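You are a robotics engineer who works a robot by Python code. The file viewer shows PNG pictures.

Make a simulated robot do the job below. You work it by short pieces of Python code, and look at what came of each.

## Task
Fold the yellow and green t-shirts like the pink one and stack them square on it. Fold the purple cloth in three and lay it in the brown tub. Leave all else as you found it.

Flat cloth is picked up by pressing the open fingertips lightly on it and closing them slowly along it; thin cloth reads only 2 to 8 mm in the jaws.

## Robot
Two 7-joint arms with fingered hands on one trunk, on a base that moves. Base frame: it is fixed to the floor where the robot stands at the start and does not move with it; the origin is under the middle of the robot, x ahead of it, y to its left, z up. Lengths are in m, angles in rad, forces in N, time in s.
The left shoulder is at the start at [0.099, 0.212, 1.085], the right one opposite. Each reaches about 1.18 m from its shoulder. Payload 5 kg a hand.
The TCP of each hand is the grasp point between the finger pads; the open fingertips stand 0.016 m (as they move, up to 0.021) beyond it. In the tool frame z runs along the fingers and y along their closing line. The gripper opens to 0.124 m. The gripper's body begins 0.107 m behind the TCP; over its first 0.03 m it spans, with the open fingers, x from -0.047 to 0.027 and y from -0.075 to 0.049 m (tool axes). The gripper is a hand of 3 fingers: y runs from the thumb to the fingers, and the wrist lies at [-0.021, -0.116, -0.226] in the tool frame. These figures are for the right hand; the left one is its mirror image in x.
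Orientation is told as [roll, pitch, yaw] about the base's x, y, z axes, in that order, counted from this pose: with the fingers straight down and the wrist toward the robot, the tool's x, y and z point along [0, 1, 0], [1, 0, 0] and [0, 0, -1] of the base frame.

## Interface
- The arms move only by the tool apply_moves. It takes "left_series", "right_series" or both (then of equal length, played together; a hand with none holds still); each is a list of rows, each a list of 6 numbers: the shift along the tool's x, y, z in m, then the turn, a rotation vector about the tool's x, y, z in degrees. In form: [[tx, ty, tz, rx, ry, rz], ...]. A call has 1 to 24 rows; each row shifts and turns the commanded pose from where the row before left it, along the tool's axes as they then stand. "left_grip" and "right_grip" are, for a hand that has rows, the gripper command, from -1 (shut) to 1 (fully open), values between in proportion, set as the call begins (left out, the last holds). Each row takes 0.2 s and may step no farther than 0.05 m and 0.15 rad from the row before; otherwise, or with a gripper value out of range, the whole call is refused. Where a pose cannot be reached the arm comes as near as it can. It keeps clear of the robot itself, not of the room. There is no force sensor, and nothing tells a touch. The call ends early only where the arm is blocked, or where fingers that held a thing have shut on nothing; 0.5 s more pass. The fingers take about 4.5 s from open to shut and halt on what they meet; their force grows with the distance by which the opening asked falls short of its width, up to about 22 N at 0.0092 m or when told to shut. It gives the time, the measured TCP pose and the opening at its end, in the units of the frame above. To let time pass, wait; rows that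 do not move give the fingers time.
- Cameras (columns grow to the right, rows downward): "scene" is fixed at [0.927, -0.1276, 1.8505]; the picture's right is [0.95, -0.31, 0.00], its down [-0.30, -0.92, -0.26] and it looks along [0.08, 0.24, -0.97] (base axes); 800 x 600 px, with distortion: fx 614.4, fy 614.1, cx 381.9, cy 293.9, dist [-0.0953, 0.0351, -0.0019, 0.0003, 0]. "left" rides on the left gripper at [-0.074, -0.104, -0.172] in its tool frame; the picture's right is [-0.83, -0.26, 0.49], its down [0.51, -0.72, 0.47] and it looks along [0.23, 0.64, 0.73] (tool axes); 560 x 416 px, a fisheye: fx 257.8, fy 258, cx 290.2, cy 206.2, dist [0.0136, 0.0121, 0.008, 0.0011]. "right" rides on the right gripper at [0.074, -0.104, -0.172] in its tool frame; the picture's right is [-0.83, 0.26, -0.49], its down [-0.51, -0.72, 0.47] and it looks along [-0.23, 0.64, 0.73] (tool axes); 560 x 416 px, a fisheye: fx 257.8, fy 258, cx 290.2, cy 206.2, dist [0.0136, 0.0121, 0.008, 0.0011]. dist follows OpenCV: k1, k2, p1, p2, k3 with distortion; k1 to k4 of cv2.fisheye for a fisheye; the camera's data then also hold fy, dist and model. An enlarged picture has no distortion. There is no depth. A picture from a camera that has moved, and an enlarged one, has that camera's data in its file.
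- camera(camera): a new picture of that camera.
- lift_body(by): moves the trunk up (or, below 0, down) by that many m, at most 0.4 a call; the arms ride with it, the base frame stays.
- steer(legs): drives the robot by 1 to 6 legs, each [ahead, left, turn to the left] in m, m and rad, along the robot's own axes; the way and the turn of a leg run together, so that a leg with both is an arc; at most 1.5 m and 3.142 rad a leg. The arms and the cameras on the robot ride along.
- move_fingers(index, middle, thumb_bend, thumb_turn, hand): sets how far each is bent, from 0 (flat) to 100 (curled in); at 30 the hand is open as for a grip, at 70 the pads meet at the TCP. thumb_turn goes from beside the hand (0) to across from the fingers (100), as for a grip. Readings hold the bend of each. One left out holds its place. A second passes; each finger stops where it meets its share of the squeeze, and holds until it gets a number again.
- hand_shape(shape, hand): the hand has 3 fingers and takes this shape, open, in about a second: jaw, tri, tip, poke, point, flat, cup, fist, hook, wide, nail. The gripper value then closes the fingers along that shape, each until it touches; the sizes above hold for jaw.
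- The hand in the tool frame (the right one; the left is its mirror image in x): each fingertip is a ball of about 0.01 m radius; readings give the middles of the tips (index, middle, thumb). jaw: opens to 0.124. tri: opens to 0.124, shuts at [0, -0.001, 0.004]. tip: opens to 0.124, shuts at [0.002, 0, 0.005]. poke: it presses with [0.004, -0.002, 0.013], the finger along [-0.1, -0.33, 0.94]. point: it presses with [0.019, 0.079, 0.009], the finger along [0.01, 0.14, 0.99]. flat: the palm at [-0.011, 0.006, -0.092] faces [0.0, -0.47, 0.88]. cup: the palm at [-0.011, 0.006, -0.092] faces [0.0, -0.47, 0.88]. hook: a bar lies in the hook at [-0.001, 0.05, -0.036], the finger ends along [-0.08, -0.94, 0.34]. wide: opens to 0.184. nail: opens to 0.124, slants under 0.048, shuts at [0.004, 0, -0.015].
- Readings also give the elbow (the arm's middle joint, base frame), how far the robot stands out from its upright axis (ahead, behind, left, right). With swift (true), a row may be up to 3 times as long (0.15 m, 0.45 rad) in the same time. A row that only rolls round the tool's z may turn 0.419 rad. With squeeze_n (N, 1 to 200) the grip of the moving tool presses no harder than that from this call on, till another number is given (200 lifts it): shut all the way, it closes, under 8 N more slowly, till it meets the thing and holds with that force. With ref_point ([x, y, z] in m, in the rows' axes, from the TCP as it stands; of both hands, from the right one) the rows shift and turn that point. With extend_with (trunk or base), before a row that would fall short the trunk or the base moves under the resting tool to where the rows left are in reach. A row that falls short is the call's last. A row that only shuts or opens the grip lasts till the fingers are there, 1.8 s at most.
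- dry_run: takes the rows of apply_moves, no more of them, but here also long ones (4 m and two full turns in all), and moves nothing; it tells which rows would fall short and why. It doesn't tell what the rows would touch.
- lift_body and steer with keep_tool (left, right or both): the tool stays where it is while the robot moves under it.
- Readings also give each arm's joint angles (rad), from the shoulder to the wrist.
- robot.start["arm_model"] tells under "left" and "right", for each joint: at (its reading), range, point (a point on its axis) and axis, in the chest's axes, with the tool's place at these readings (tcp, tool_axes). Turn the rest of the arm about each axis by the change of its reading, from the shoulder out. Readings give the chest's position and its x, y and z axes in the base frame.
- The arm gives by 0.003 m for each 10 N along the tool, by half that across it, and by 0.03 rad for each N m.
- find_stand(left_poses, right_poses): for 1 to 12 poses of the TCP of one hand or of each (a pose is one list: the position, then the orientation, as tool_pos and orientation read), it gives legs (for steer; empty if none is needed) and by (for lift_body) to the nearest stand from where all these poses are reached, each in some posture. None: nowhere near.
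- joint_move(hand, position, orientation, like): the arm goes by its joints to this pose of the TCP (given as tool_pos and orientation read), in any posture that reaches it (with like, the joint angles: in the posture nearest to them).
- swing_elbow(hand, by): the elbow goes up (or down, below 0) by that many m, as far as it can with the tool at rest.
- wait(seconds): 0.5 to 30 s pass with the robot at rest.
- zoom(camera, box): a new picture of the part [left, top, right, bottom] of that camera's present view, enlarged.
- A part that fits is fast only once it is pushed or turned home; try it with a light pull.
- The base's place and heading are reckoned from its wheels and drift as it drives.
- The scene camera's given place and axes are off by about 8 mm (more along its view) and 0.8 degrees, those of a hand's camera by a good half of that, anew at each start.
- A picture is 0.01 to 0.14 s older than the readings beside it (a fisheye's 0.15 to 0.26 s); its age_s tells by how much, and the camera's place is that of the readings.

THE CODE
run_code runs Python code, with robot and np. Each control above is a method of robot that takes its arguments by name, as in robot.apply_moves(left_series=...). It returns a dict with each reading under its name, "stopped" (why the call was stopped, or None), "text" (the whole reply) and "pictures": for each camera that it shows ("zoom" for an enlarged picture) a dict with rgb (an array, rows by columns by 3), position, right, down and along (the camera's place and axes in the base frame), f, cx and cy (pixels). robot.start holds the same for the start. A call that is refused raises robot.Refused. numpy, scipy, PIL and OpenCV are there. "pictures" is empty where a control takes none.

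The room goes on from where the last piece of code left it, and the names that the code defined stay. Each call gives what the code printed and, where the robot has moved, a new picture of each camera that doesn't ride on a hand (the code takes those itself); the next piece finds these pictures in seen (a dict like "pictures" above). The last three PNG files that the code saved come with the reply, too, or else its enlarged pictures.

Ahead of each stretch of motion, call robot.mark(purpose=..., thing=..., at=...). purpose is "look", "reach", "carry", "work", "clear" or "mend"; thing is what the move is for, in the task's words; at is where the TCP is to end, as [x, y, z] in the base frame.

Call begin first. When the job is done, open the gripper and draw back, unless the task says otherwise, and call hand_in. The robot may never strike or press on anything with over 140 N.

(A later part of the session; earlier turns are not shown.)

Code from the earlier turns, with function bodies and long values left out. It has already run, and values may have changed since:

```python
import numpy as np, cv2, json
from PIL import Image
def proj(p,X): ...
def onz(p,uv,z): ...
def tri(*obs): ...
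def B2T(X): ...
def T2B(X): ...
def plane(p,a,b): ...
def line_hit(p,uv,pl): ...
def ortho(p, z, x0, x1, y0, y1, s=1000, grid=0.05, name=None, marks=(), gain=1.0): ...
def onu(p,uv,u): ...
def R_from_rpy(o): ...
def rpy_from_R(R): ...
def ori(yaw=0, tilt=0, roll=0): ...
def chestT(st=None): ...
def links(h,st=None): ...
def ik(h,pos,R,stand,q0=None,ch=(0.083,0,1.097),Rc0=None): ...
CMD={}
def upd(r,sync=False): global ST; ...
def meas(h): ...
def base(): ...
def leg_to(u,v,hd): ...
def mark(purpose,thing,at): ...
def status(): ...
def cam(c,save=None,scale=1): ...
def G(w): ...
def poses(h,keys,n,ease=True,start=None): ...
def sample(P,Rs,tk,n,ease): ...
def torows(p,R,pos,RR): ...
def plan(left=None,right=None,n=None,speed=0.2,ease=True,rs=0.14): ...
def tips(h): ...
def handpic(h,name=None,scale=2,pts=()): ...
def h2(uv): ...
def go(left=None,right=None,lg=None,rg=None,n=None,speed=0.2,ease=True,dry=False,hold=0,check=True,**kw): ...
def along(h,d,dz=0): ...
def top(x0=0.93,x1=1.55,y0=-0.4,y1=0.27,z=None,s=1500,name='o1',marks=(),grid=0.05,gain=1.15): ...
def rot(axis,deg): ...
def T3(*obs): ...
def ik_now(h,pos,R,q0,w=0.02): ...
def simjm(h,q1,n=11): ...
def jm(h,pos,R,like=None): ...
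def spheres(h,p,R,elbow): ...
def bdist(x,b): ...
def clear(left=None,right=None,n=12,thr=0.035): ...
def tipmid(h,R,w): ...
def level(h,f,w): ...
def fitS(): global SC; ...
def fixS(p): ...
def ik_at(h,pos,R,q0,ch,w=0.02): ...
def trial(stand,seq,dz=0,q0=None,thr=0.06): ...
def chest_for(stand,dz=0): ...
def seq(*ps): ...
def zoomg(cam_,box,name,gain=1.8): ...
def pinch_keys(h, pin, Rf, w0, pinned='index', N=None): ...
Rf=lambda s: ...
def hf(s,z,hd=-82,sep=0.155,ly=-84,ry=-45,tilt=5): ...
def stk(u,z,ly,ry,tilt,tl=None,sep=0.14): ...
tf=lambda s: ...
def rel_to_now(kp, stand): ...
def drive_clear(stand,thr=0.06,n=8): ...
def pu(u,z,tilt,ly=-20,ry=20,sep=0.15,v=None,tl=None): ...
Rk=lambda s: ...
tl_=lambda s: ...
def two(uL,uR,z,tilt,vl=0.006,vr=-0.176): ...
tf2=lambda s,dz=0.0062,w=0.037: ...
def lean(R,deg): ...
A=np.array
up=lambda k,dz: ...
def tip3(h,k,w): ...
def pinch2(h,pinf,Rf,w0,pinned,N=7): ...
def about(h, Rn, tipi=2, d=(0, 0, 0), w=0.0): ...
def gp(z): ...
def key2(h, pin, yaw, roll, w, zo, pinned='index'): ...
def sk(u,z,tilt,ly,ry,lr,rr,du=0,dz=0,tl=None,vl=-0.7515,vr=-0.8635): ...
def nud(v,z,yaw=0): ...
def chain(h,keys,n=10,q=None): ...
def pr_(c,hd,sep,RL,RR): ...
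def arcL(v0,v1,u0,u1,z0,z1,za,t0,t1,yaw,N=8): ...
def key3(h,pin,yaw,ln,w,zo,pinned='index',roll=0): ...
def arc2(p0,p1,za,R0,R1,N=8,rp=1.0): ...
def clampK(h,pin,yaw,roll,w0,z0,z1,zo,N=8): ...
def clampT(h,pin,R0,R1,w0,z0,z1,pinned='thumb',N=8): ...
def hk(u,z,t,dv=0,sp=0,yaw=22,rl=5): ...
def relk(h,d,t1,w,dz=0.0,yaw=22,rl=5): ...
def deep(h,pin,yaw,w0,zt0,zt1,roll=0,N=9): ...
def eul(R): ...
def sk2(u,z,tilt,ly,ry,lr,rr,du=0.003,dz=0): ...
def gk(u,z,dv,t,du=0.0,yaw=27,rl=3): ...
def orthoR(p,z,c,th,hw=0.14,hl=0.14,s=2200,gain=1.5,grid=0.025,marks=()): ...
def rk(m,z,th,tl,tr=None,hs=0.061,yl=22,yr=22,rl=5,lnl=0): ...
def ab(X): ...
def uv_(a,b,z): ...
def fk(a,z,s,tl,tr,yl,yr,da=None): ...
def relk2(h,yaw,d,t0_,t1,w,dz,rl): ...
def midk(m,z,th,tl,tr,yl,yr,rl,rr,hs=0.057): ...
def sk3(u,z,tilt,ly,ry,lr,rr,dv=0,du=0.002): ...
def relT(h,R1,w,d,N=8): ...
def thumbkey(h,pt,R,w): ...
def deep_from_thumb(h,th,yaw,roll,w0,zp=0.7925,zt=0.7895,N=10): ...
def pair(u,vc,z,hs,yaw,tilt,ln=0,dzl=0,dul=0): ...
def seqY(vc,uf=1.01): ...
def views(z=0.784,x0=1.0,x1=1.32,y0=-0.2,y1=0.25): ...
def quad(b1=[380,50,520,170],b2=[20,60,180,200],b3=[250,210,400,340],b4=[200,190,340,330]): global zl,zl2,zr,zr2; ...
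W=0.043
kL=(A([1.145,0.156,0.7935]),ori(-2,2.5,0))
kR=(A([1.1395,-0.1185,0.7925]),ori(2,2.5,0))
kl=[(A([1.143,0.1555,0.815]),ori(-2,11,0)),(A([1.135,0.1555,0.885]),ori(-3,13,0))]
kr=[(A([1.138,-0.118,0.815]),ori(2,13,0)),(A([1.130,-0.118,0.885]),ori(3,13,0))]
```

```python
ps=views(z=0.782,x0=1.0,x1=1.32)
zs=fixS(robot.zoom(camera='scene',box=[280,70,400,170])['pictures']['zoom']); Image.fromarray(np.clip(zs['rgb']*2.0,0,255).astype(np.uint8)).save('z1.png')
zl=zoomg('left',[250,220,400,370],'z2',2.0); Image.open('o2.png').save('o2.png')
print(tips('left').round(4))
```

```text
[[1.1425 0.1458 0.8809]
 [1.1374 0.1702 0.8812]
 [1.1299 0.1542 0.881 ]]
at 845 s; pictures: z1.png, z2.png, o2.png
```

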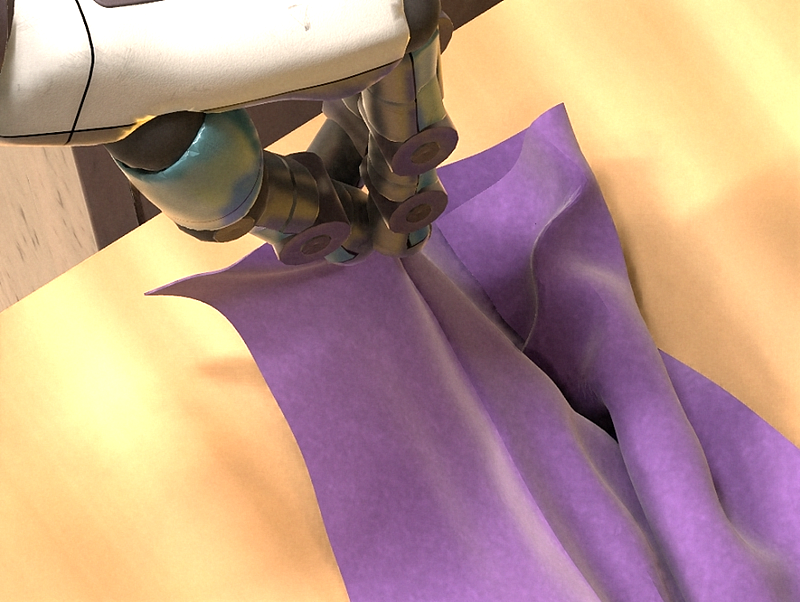

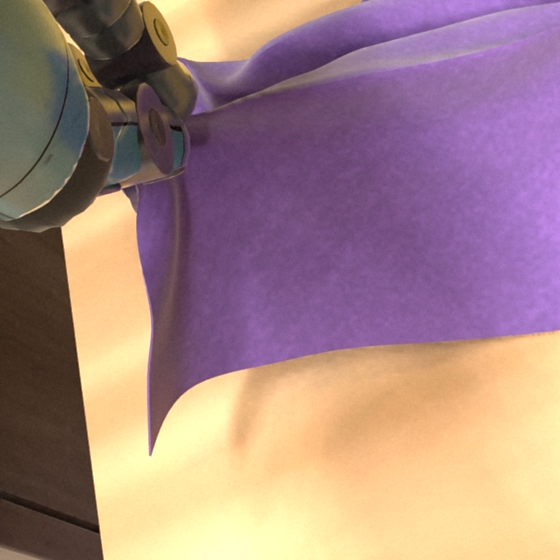

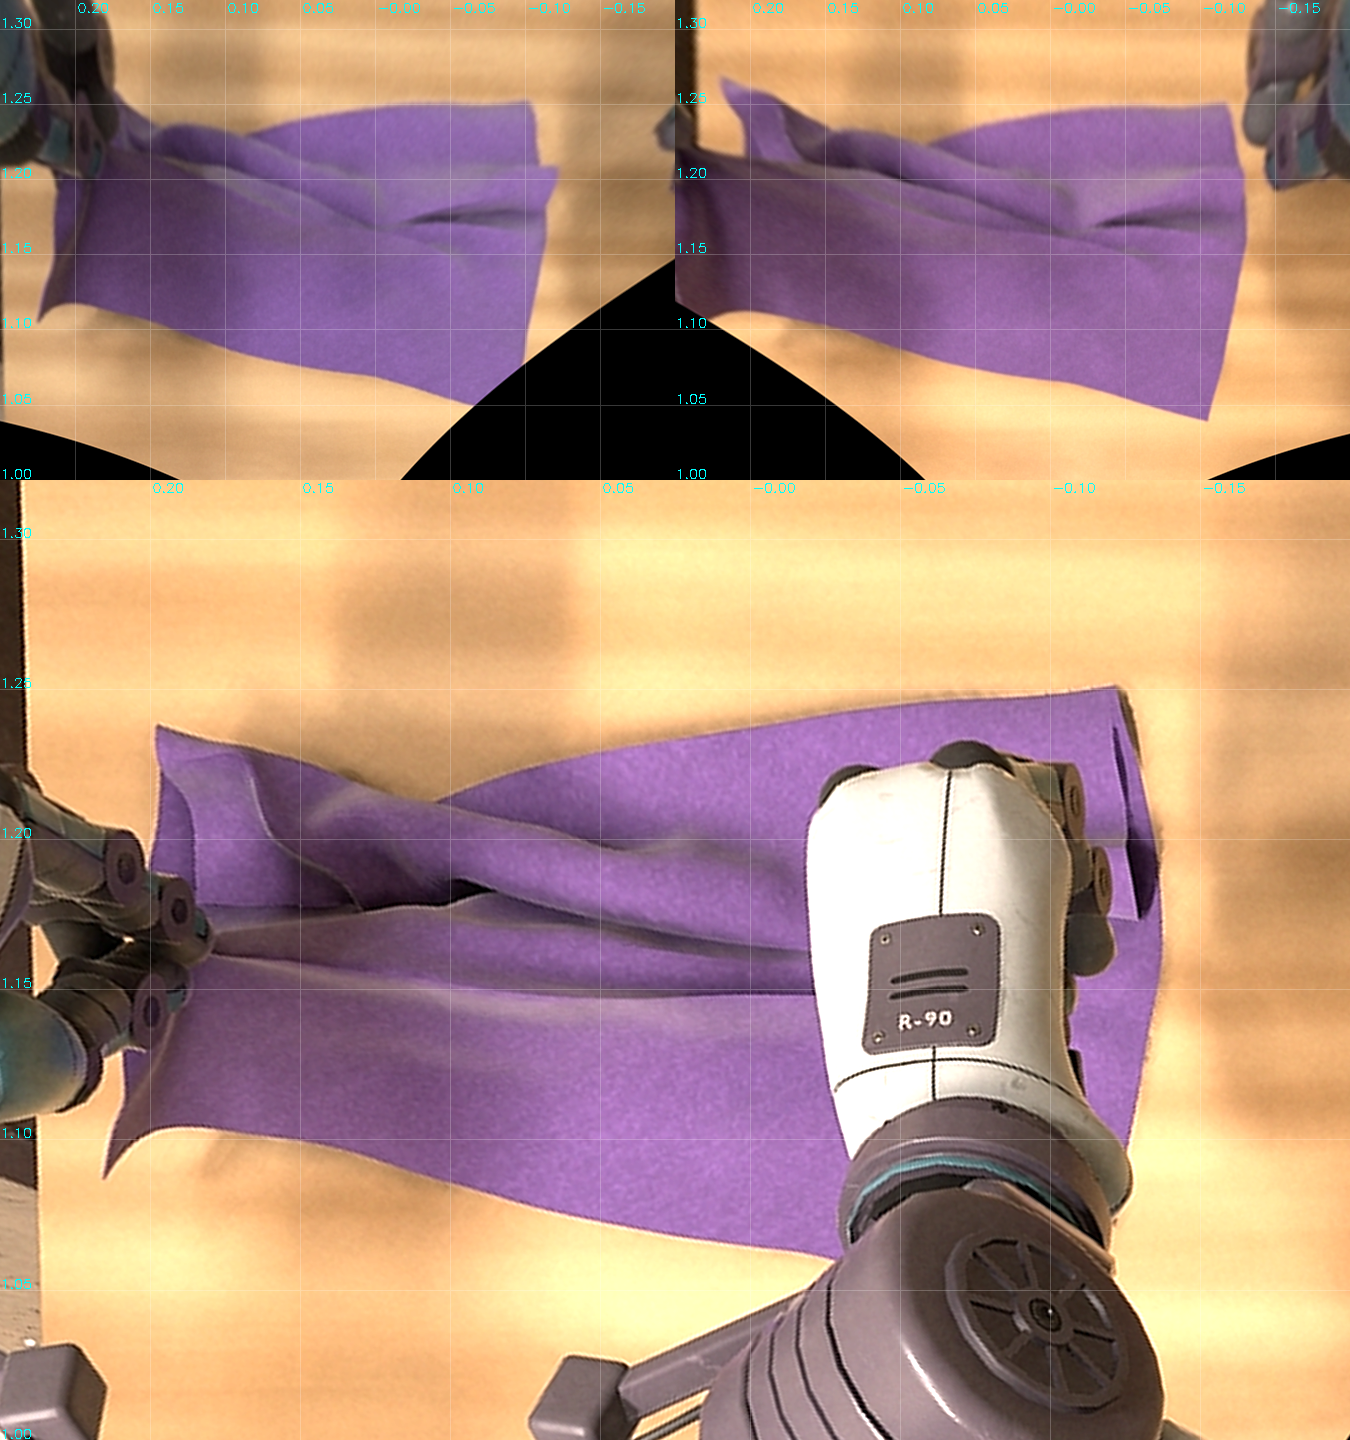

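```python
X,e=T3((zs,(146,294)),(zl,(150,455))); print(X,e, np.linalg.norm(X-A([1.136,0.152,0.872])), np.linalg.norm(X-A([1.136,0.175,0.872])))
X2,e=T3((zs,(402,257)),(zl,(193,115))); print(X2,e,np.linalg.norm(X-X2))
zr=zoomg('right',[150,210,310,390],'z1',2.0)
ortho(zr,0.783,1.02,1.27,-0.16,0.02,s=4000,gain=2.0,grid=0.02,name='o1')
```

```text
[1.0777 0.1902 0.834 ] [0.0057, 0.0057] 0.07940803597190049 0.07124451414352892
[1.1421 0.1404 0.8636] [0.0065, 0.0065] 0.08664275858419007
at 845 s; pictures: z1.png, o1.png
```

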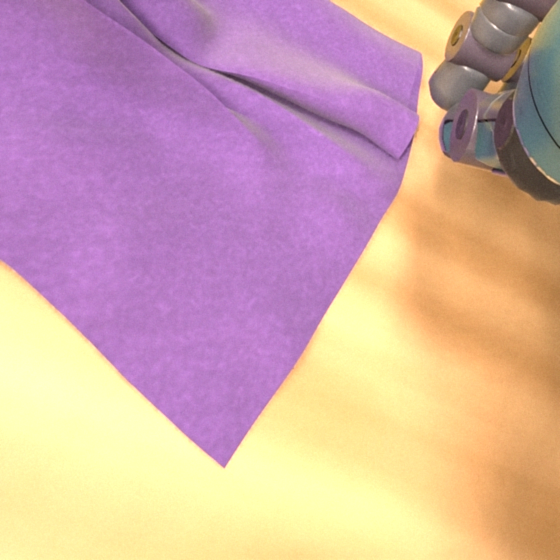

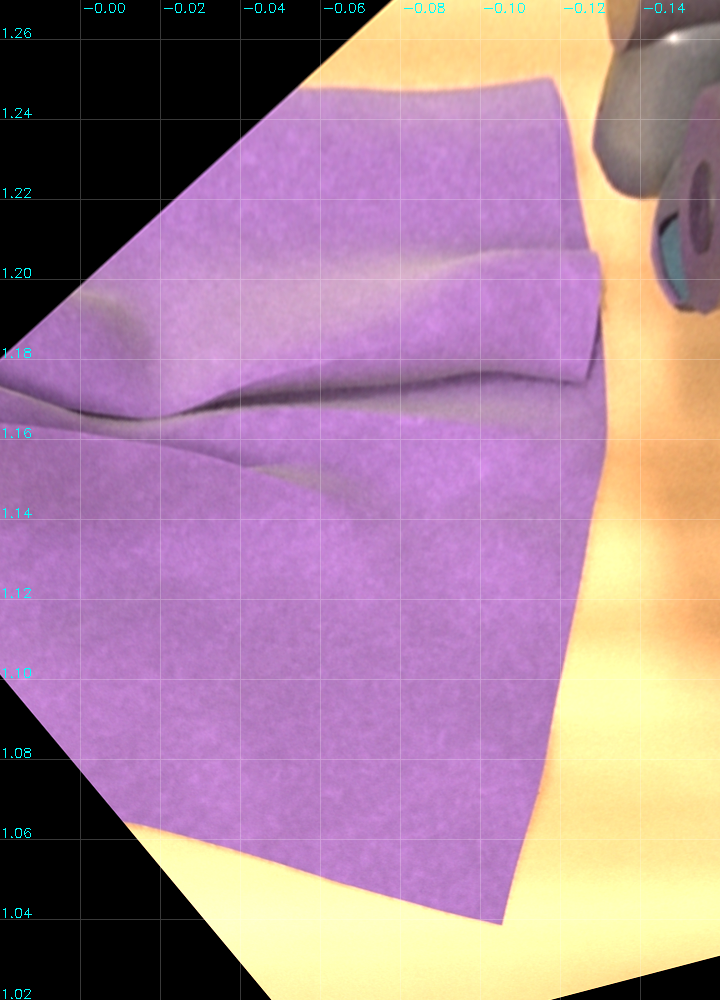

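```python
W=0.055
dr=deep('right',(1.1675,-0.0995,0.7888),-9,W,0.7878,0.7868,N=10)
print(tip3('right',dr[0][0],W),dr[0][1],dr[-1][1])
kr=[up(dr[0][0],0.05),up(dr[0][0],0.02)]
clear(None,kr+[k for k,t in dr]); mark('mend','purple cloth',dr[0][0][0])
go(None,kr,rg=G(W),n=10); go(None,[dr[0][0]],n=4,hold=1)
status(); print(tips('right').round(4))
pl=handpic('left'); pr=handpic('right'); quad([440,60,560,200],[0,50,130,170])
```

```text
[[ 1.1675 -0.0995  0.7888]
 [ 1.1636 -0.1242  0.7886]
 [ 1.092  -0.0967  0.7878]] 1.6805228456899581 9.162463639205919
left end q [ 1.81  0.75 -1.99  1.89  0.34 -0.99  1.68] elbow [0.8  0.54 1.27]
right end q [ 0.76  0.42 -0.65  1.7   0.01 -1.24  0.86] elbow [ 0.65 -0.36  0.93]
clear N 12 {}
t 848.5 base [0.387 0.033 0.458] chest [0.4114 0.0294 1.3261]
left tcp [1.1348 0.1551 0.8843] err [-0.0002 -0.0004 -0.0007] rot err [-0.005 -0.002  0.003] w 0.0 elbow [0.8  0.54 1.27] q [ 1.8   0.75 -2.    1.89  0.34 -0.99  1.68] bend [70.0, 72.0, 70.0, 100.0]
right tcp [ 1.1293 -0.1021  0.7953] err [0.0004 0.0004 0.0028] rot err [0.003 0.003 0.003] w 0.0543 elbow [ 0.65 -0.36  0.93] q [ 0.78  0.42 -0.63  1.72  0.13 -1.36  0.81] bend [52.0, 52.0, 52.0, 100.0]
[[ 1.1677 -0.0999  0.7914]
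 [ 1.1635 -0.1235  0.7911]
 [ 1.0908 -0.096   0.7904]]
at 848 s; pictures: scene, left.png, right.png, z5.png
```

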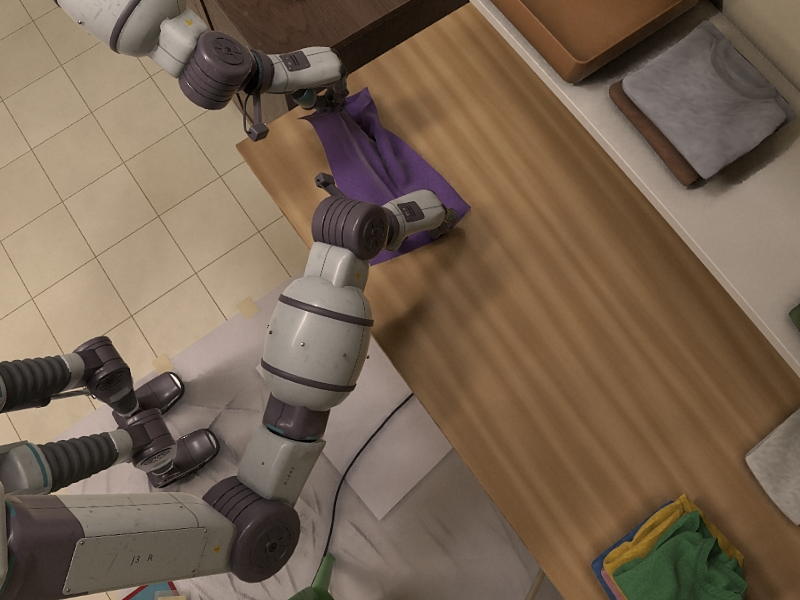

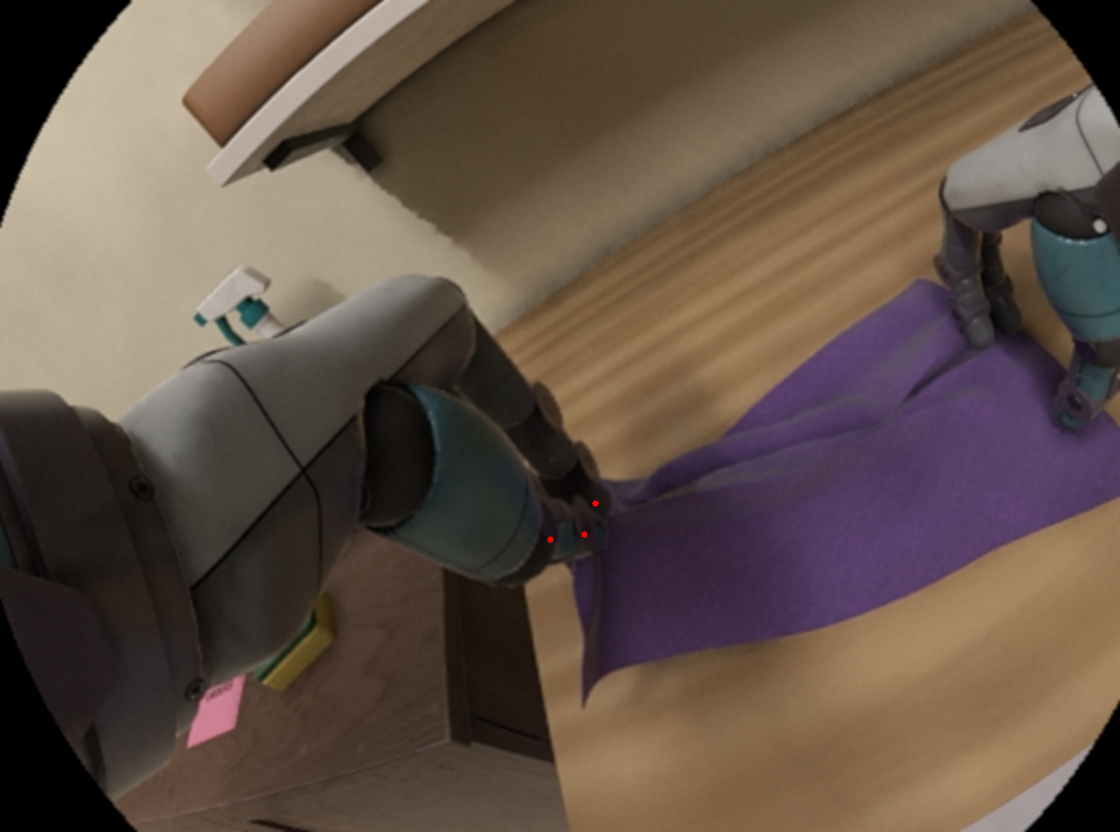

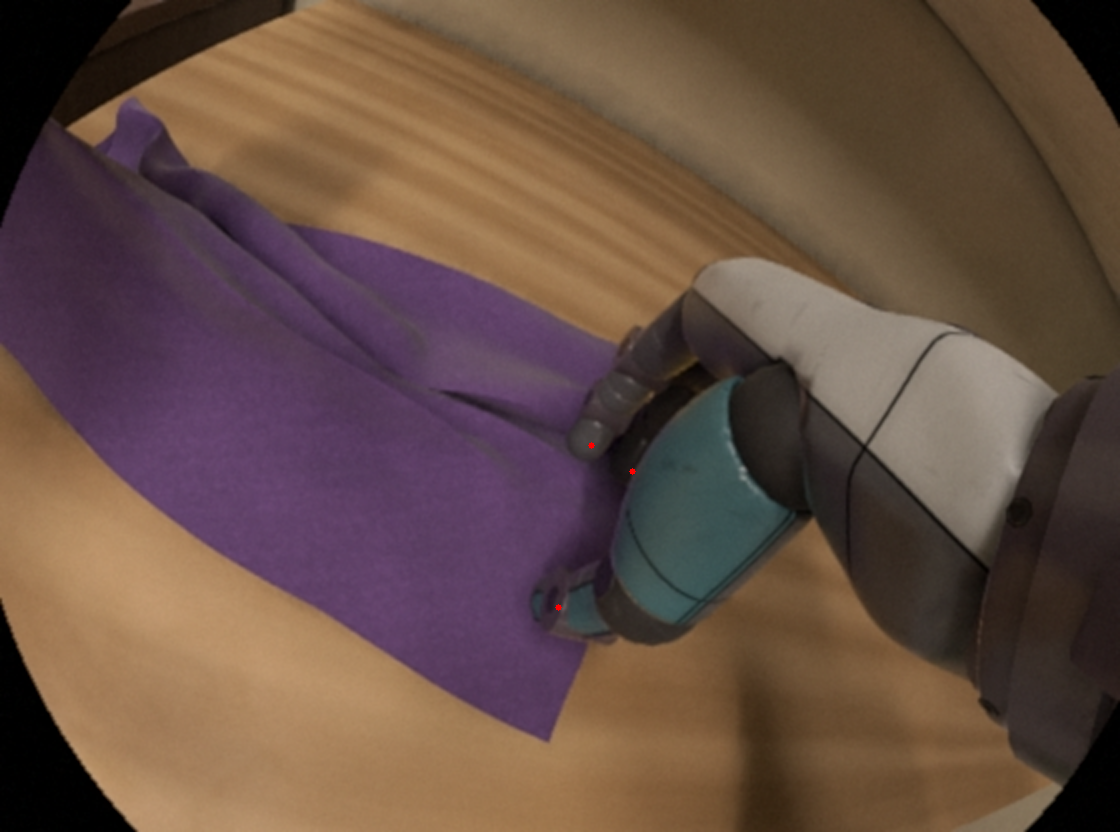

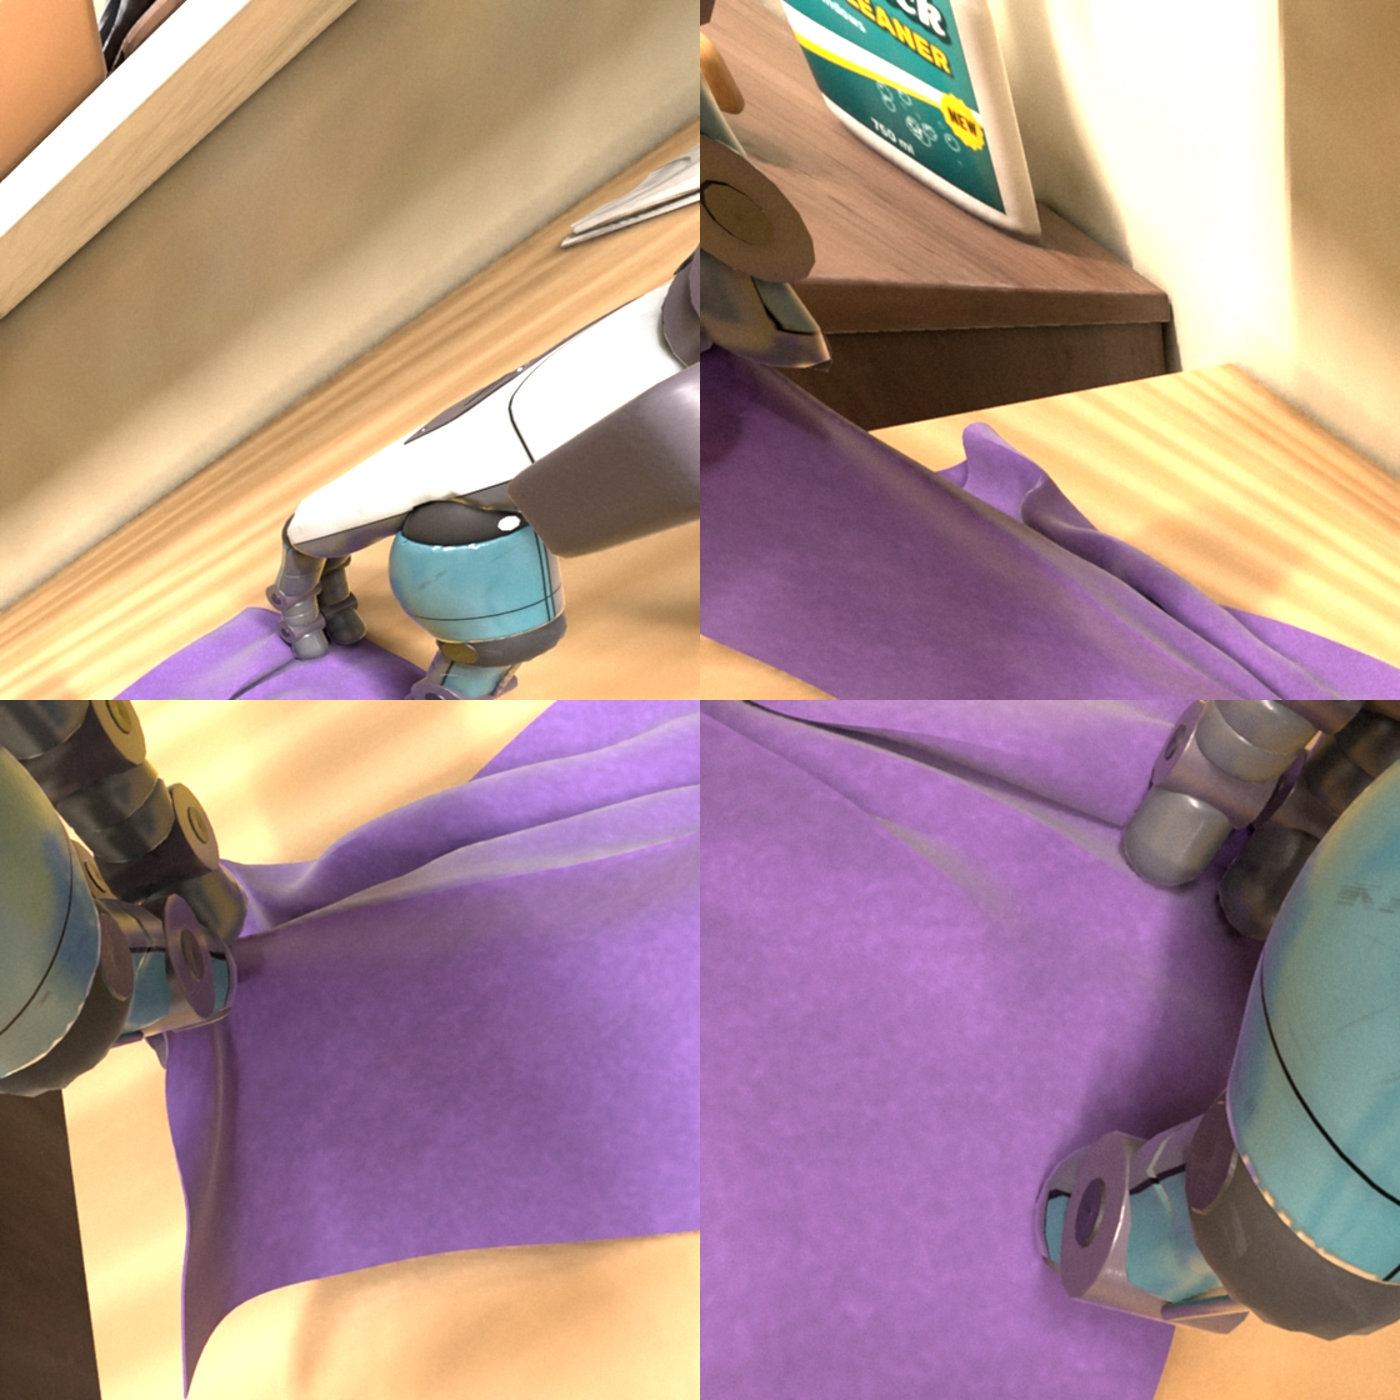

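```python
mark('reach','purple cloth',dr[-1][0][0])
go(None,[k for k,t in dr[1:7]],rg=G(W*0.4),n=6,ease=False,hold=1)
status(); print(tips('right').round(4))
pl=handpic('left'); pr=handpic('right'); quad([450,110,560,220],[0,50,130,170])
```

```text
t 850.3 base [0.387 0.033 0.458] chest [0.412  0.0292 1.3262]
left tcp [1.1355 0.1548 0.8849] err [ 0.0005 -0.0007 -0.0001] rot err [-0.005 -0.002  0.003] w 0.0 elbow [0.8  0.54 1.27] q [ 1.81  0.75 -2.    1.89  0.34 -0.99  1.68] bend [70.0, 72.0, 70.0, 100.0]
right tcp [ 1.1467 -0.105   0.7939] err [0.0016 0.0001 0.0015] rot err [ 0.007  0.    -0.001] w 0.0147 elbow [ 0.66 -0.36  0.94] q [ 0.79  0.42 -0.64  1.69  0.12 -1.32  0.82] bend [68.0, 67.0, 65.0, 100.0]
[[ 1.162  -0.0991  0.7908]
 [ 1.1595 -0.1227  0.7904]
 [ 1.1337 -0.1014  0.7912]]
at 851 s; pictures: scene, left.png, right.png, z5.png
```

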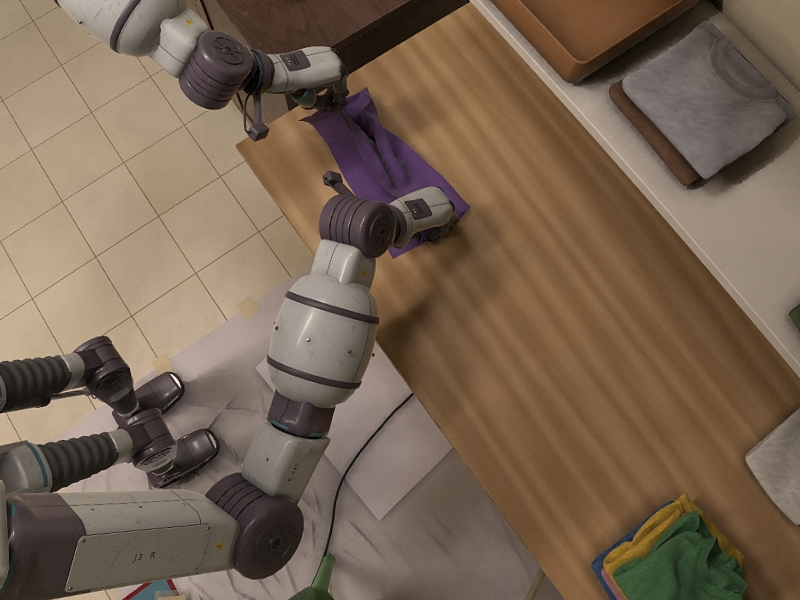

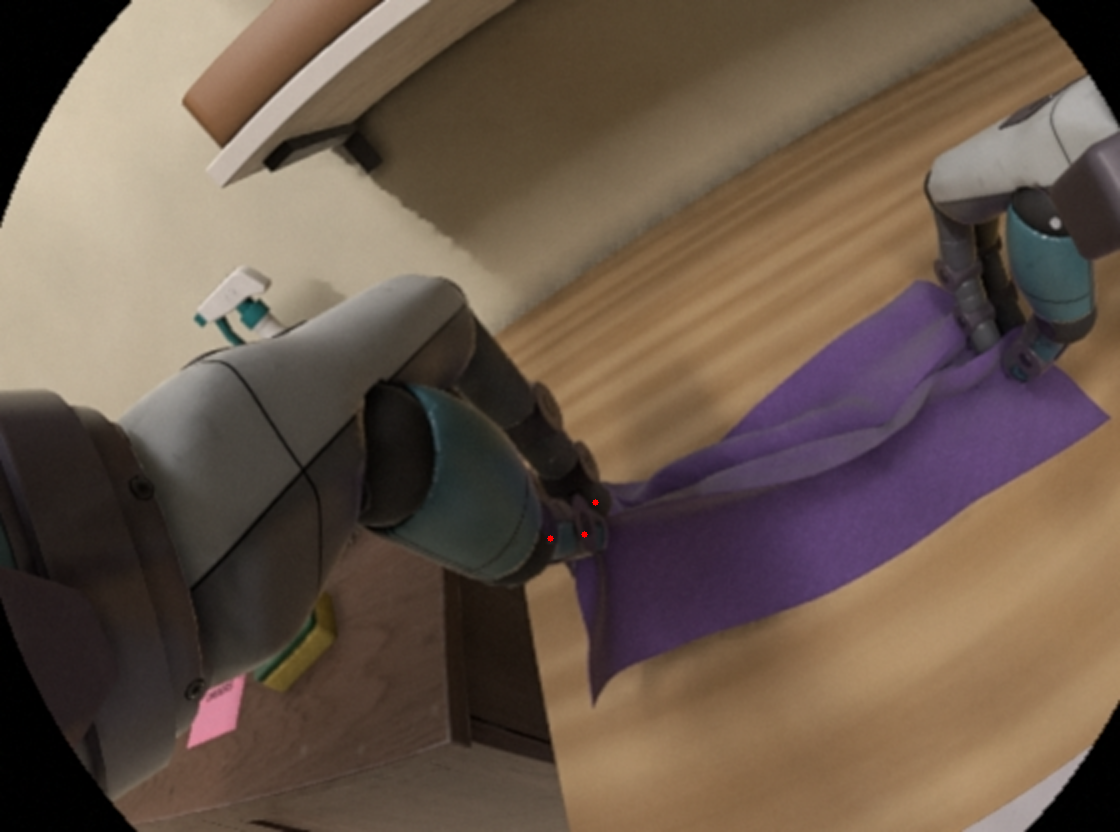

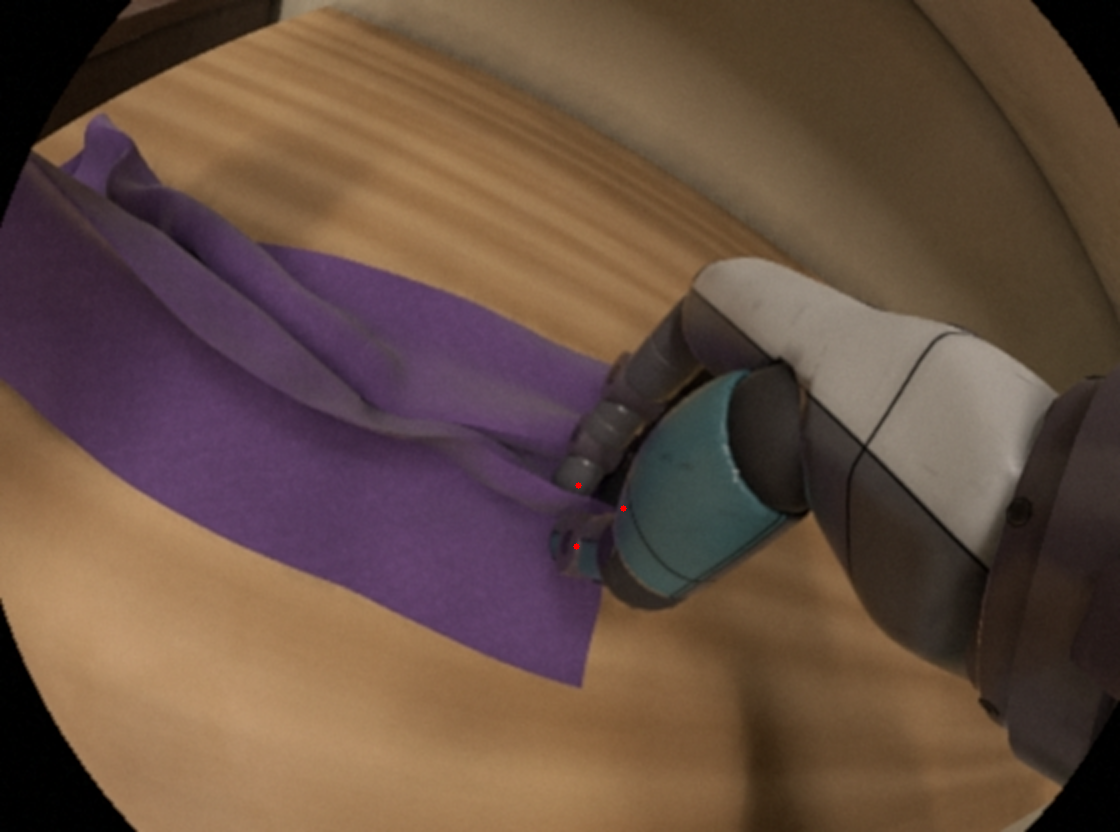

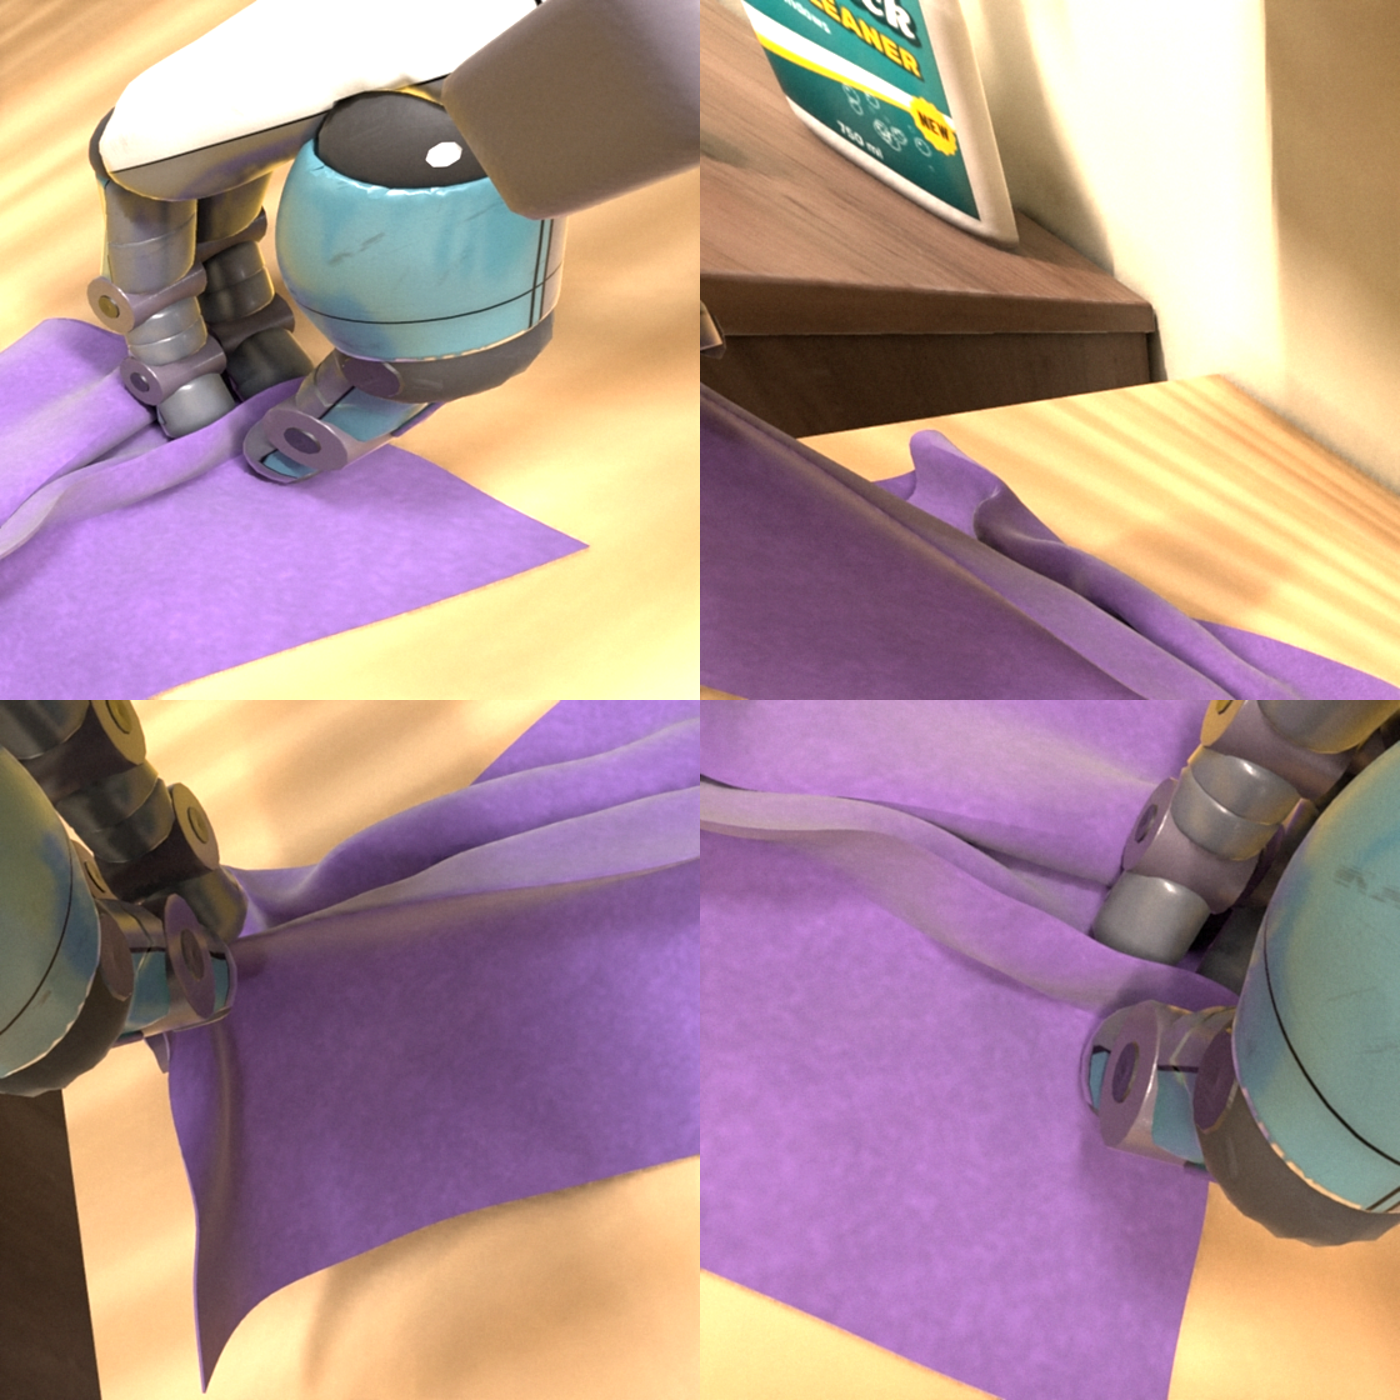

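```python
p,R=CMD['right']; d=A([np.cos(np.radians(-9)),np.sin(np.radians(-9)),0])
go(None,[(p+0.005*d,ori(-9,7,0))],rg=-1,n=3,ease=False,hold=3)
status(); print(tips('right').round(4))
mark('work','purple cloth',(1.135,-0.115,0.86))
kr=[(CMD['right'][0]+A([0,0,0.015]),ori(-8,8,0)),(A([1.138,-0.112,0.865]),ori(-2,12,0))]
go(None,kr,speed=0.06)
status(); pl=handpic('left'); pr=handpic('right')
```

```text
t 852.3 base [0.387 0.033 0.458] chest [0.4115 0.0293 1.3261]
left tcp [1.1351 0.155  0.8848] err [ 0.0001 -0.0005 -0.0002] rot err [-0.005 -0.002  0.003] w 0.0 elbow [0.8  0.54 1.27] q [ 1.81  0.75 -2.    1.89  0.34 -0.99  1.68] bend [70.0, 72.0, 70.0, 100.0]
right tcp [ 1.1502 -0.1056  0.7947] err [0.0002 0.0003 0.0023] rot err [0.    0.002 0.001] w 0.0064 elbow [ 0.65 -0.36  0.93] q [ 0.78  0.43 -0.65  1.7   0.05 -1.27  0.84] bend [70.0, 71.0, 68.0, 100.0]
[[ 1.1612 -0.0979  0.7924]
 [ 1.1577 -0.1219  0.7924]
 [ 1.1406 -0.1023  0.7918]]
t 854.4 base [0.387 0.033 0.458] chest [0.412  0.0293 1.3266]
left tcp [1.1357 0.155  0.8847] err [ 0.0007 -0.0005 -0.0003] rot err [-0.005 -0.002  0.003] w 0.0 elbow [0.8  0.54 1.27] q [ 1.8   0.75 -2.    1.89  0.34 -0.99  1.68] bend [70.0, 72.0, 70.0, 100.0]
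right tcp [ 1.1388 -0.1125  0.8648] err [ 0.0008 -0.0005 -0.0002] rot err [ 0.004 -0.004  0.002] w 0.0059 elbow [ 0.64 -0.4   0.95] q [ 0.77  0.52 -0.63  1.87  0.12 -1.25  0.77] bend [70.0, 71.0, 68.0, 100.0]
at 855 s; pictures: scene, left.png, right.png
```

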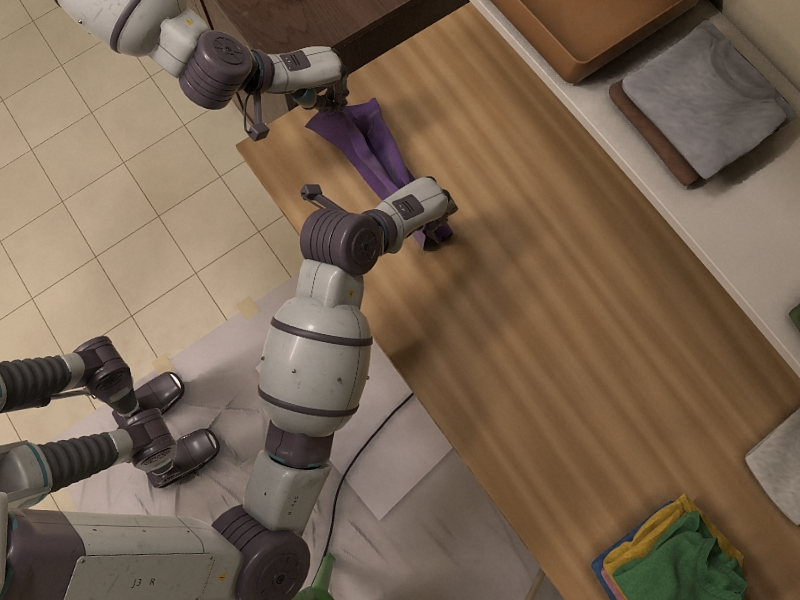

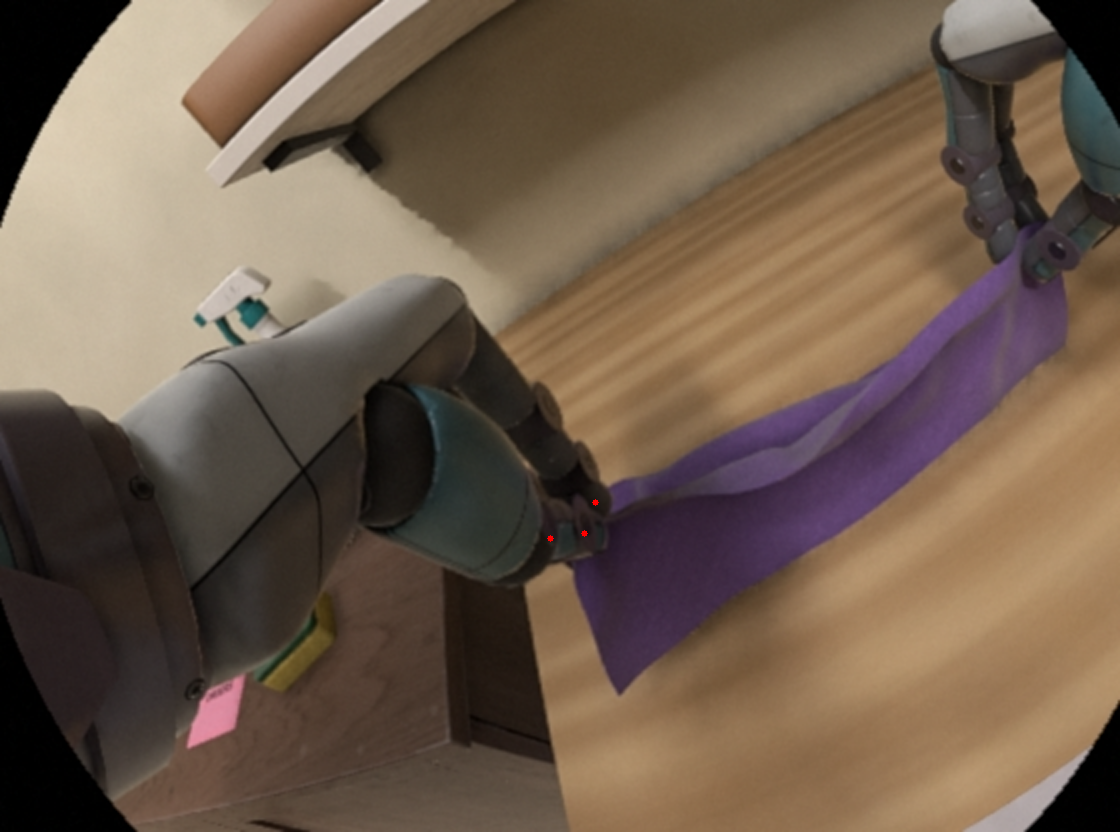

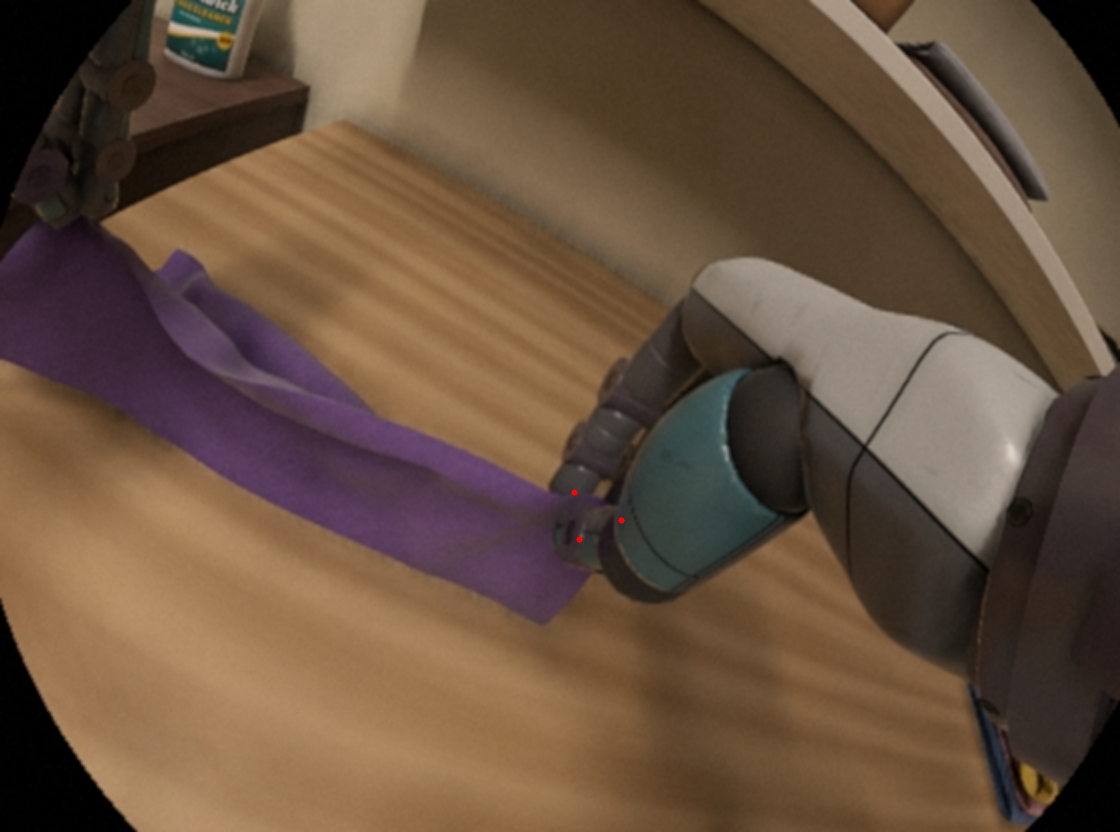

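```python
kl=[(A([1.115,0.153,0.96]),ori(-5,14,0)),(A([1.065,0.151,1.065]),ori(-6,16,0))]
kr=[(A([1.115,-0.118,0.94]),ori(3,14,0)),(A([1.062,-0.121,1.047]),ori(5,16,0))]
clear(kl,kr); mark('work','purple cloth',kr[-1][0])
go(kl,kr,speed=0.10,hold=3)
status(); pl=handpic('left'); pr=handpic('right')
```

```text
left end q [ 2.06  0.89 -1.94  2.23  0.54 -1.13  1.56] elbow [0.75 0.59 1.36]
right end q [ 0.86  0.65 -0.53  2.24  0.34 -1.5   0.71] elbow [ 0.66 -0.45  1.  ]
clear N 12 {}
t 858.2 base [0.387 0.033 0.458] chest [0.4123 0.0293 1.3257]
left tcp [1.0653 0.1512 1.0641] err [ 0.0003  0.0002 -0.0009] rot err [-0.002  0.     0.004] w 0.0 elbow [0.75 0.59 1.36] q [ 2.06  0.9  -1.94  2.22  0.54 -1.14  1.56] bend [70.0, 72.0, 70.0, 100.0]
right tcp [ 1.0622 -0.1215  1.0462] err [ 0.0002 -0.0005 -0.0008] rot err [0.003 0.001 0.002] w 0.0055 elbow [ 0.66 -0.46  1.  ] q [ 0.86  0.65 -0.53  2.24  0.35 -1.5   0.71] bend [70.0, 71.0, 68.0, 100.0]
at 859 s; pictures: scene, left.png, right.png
```

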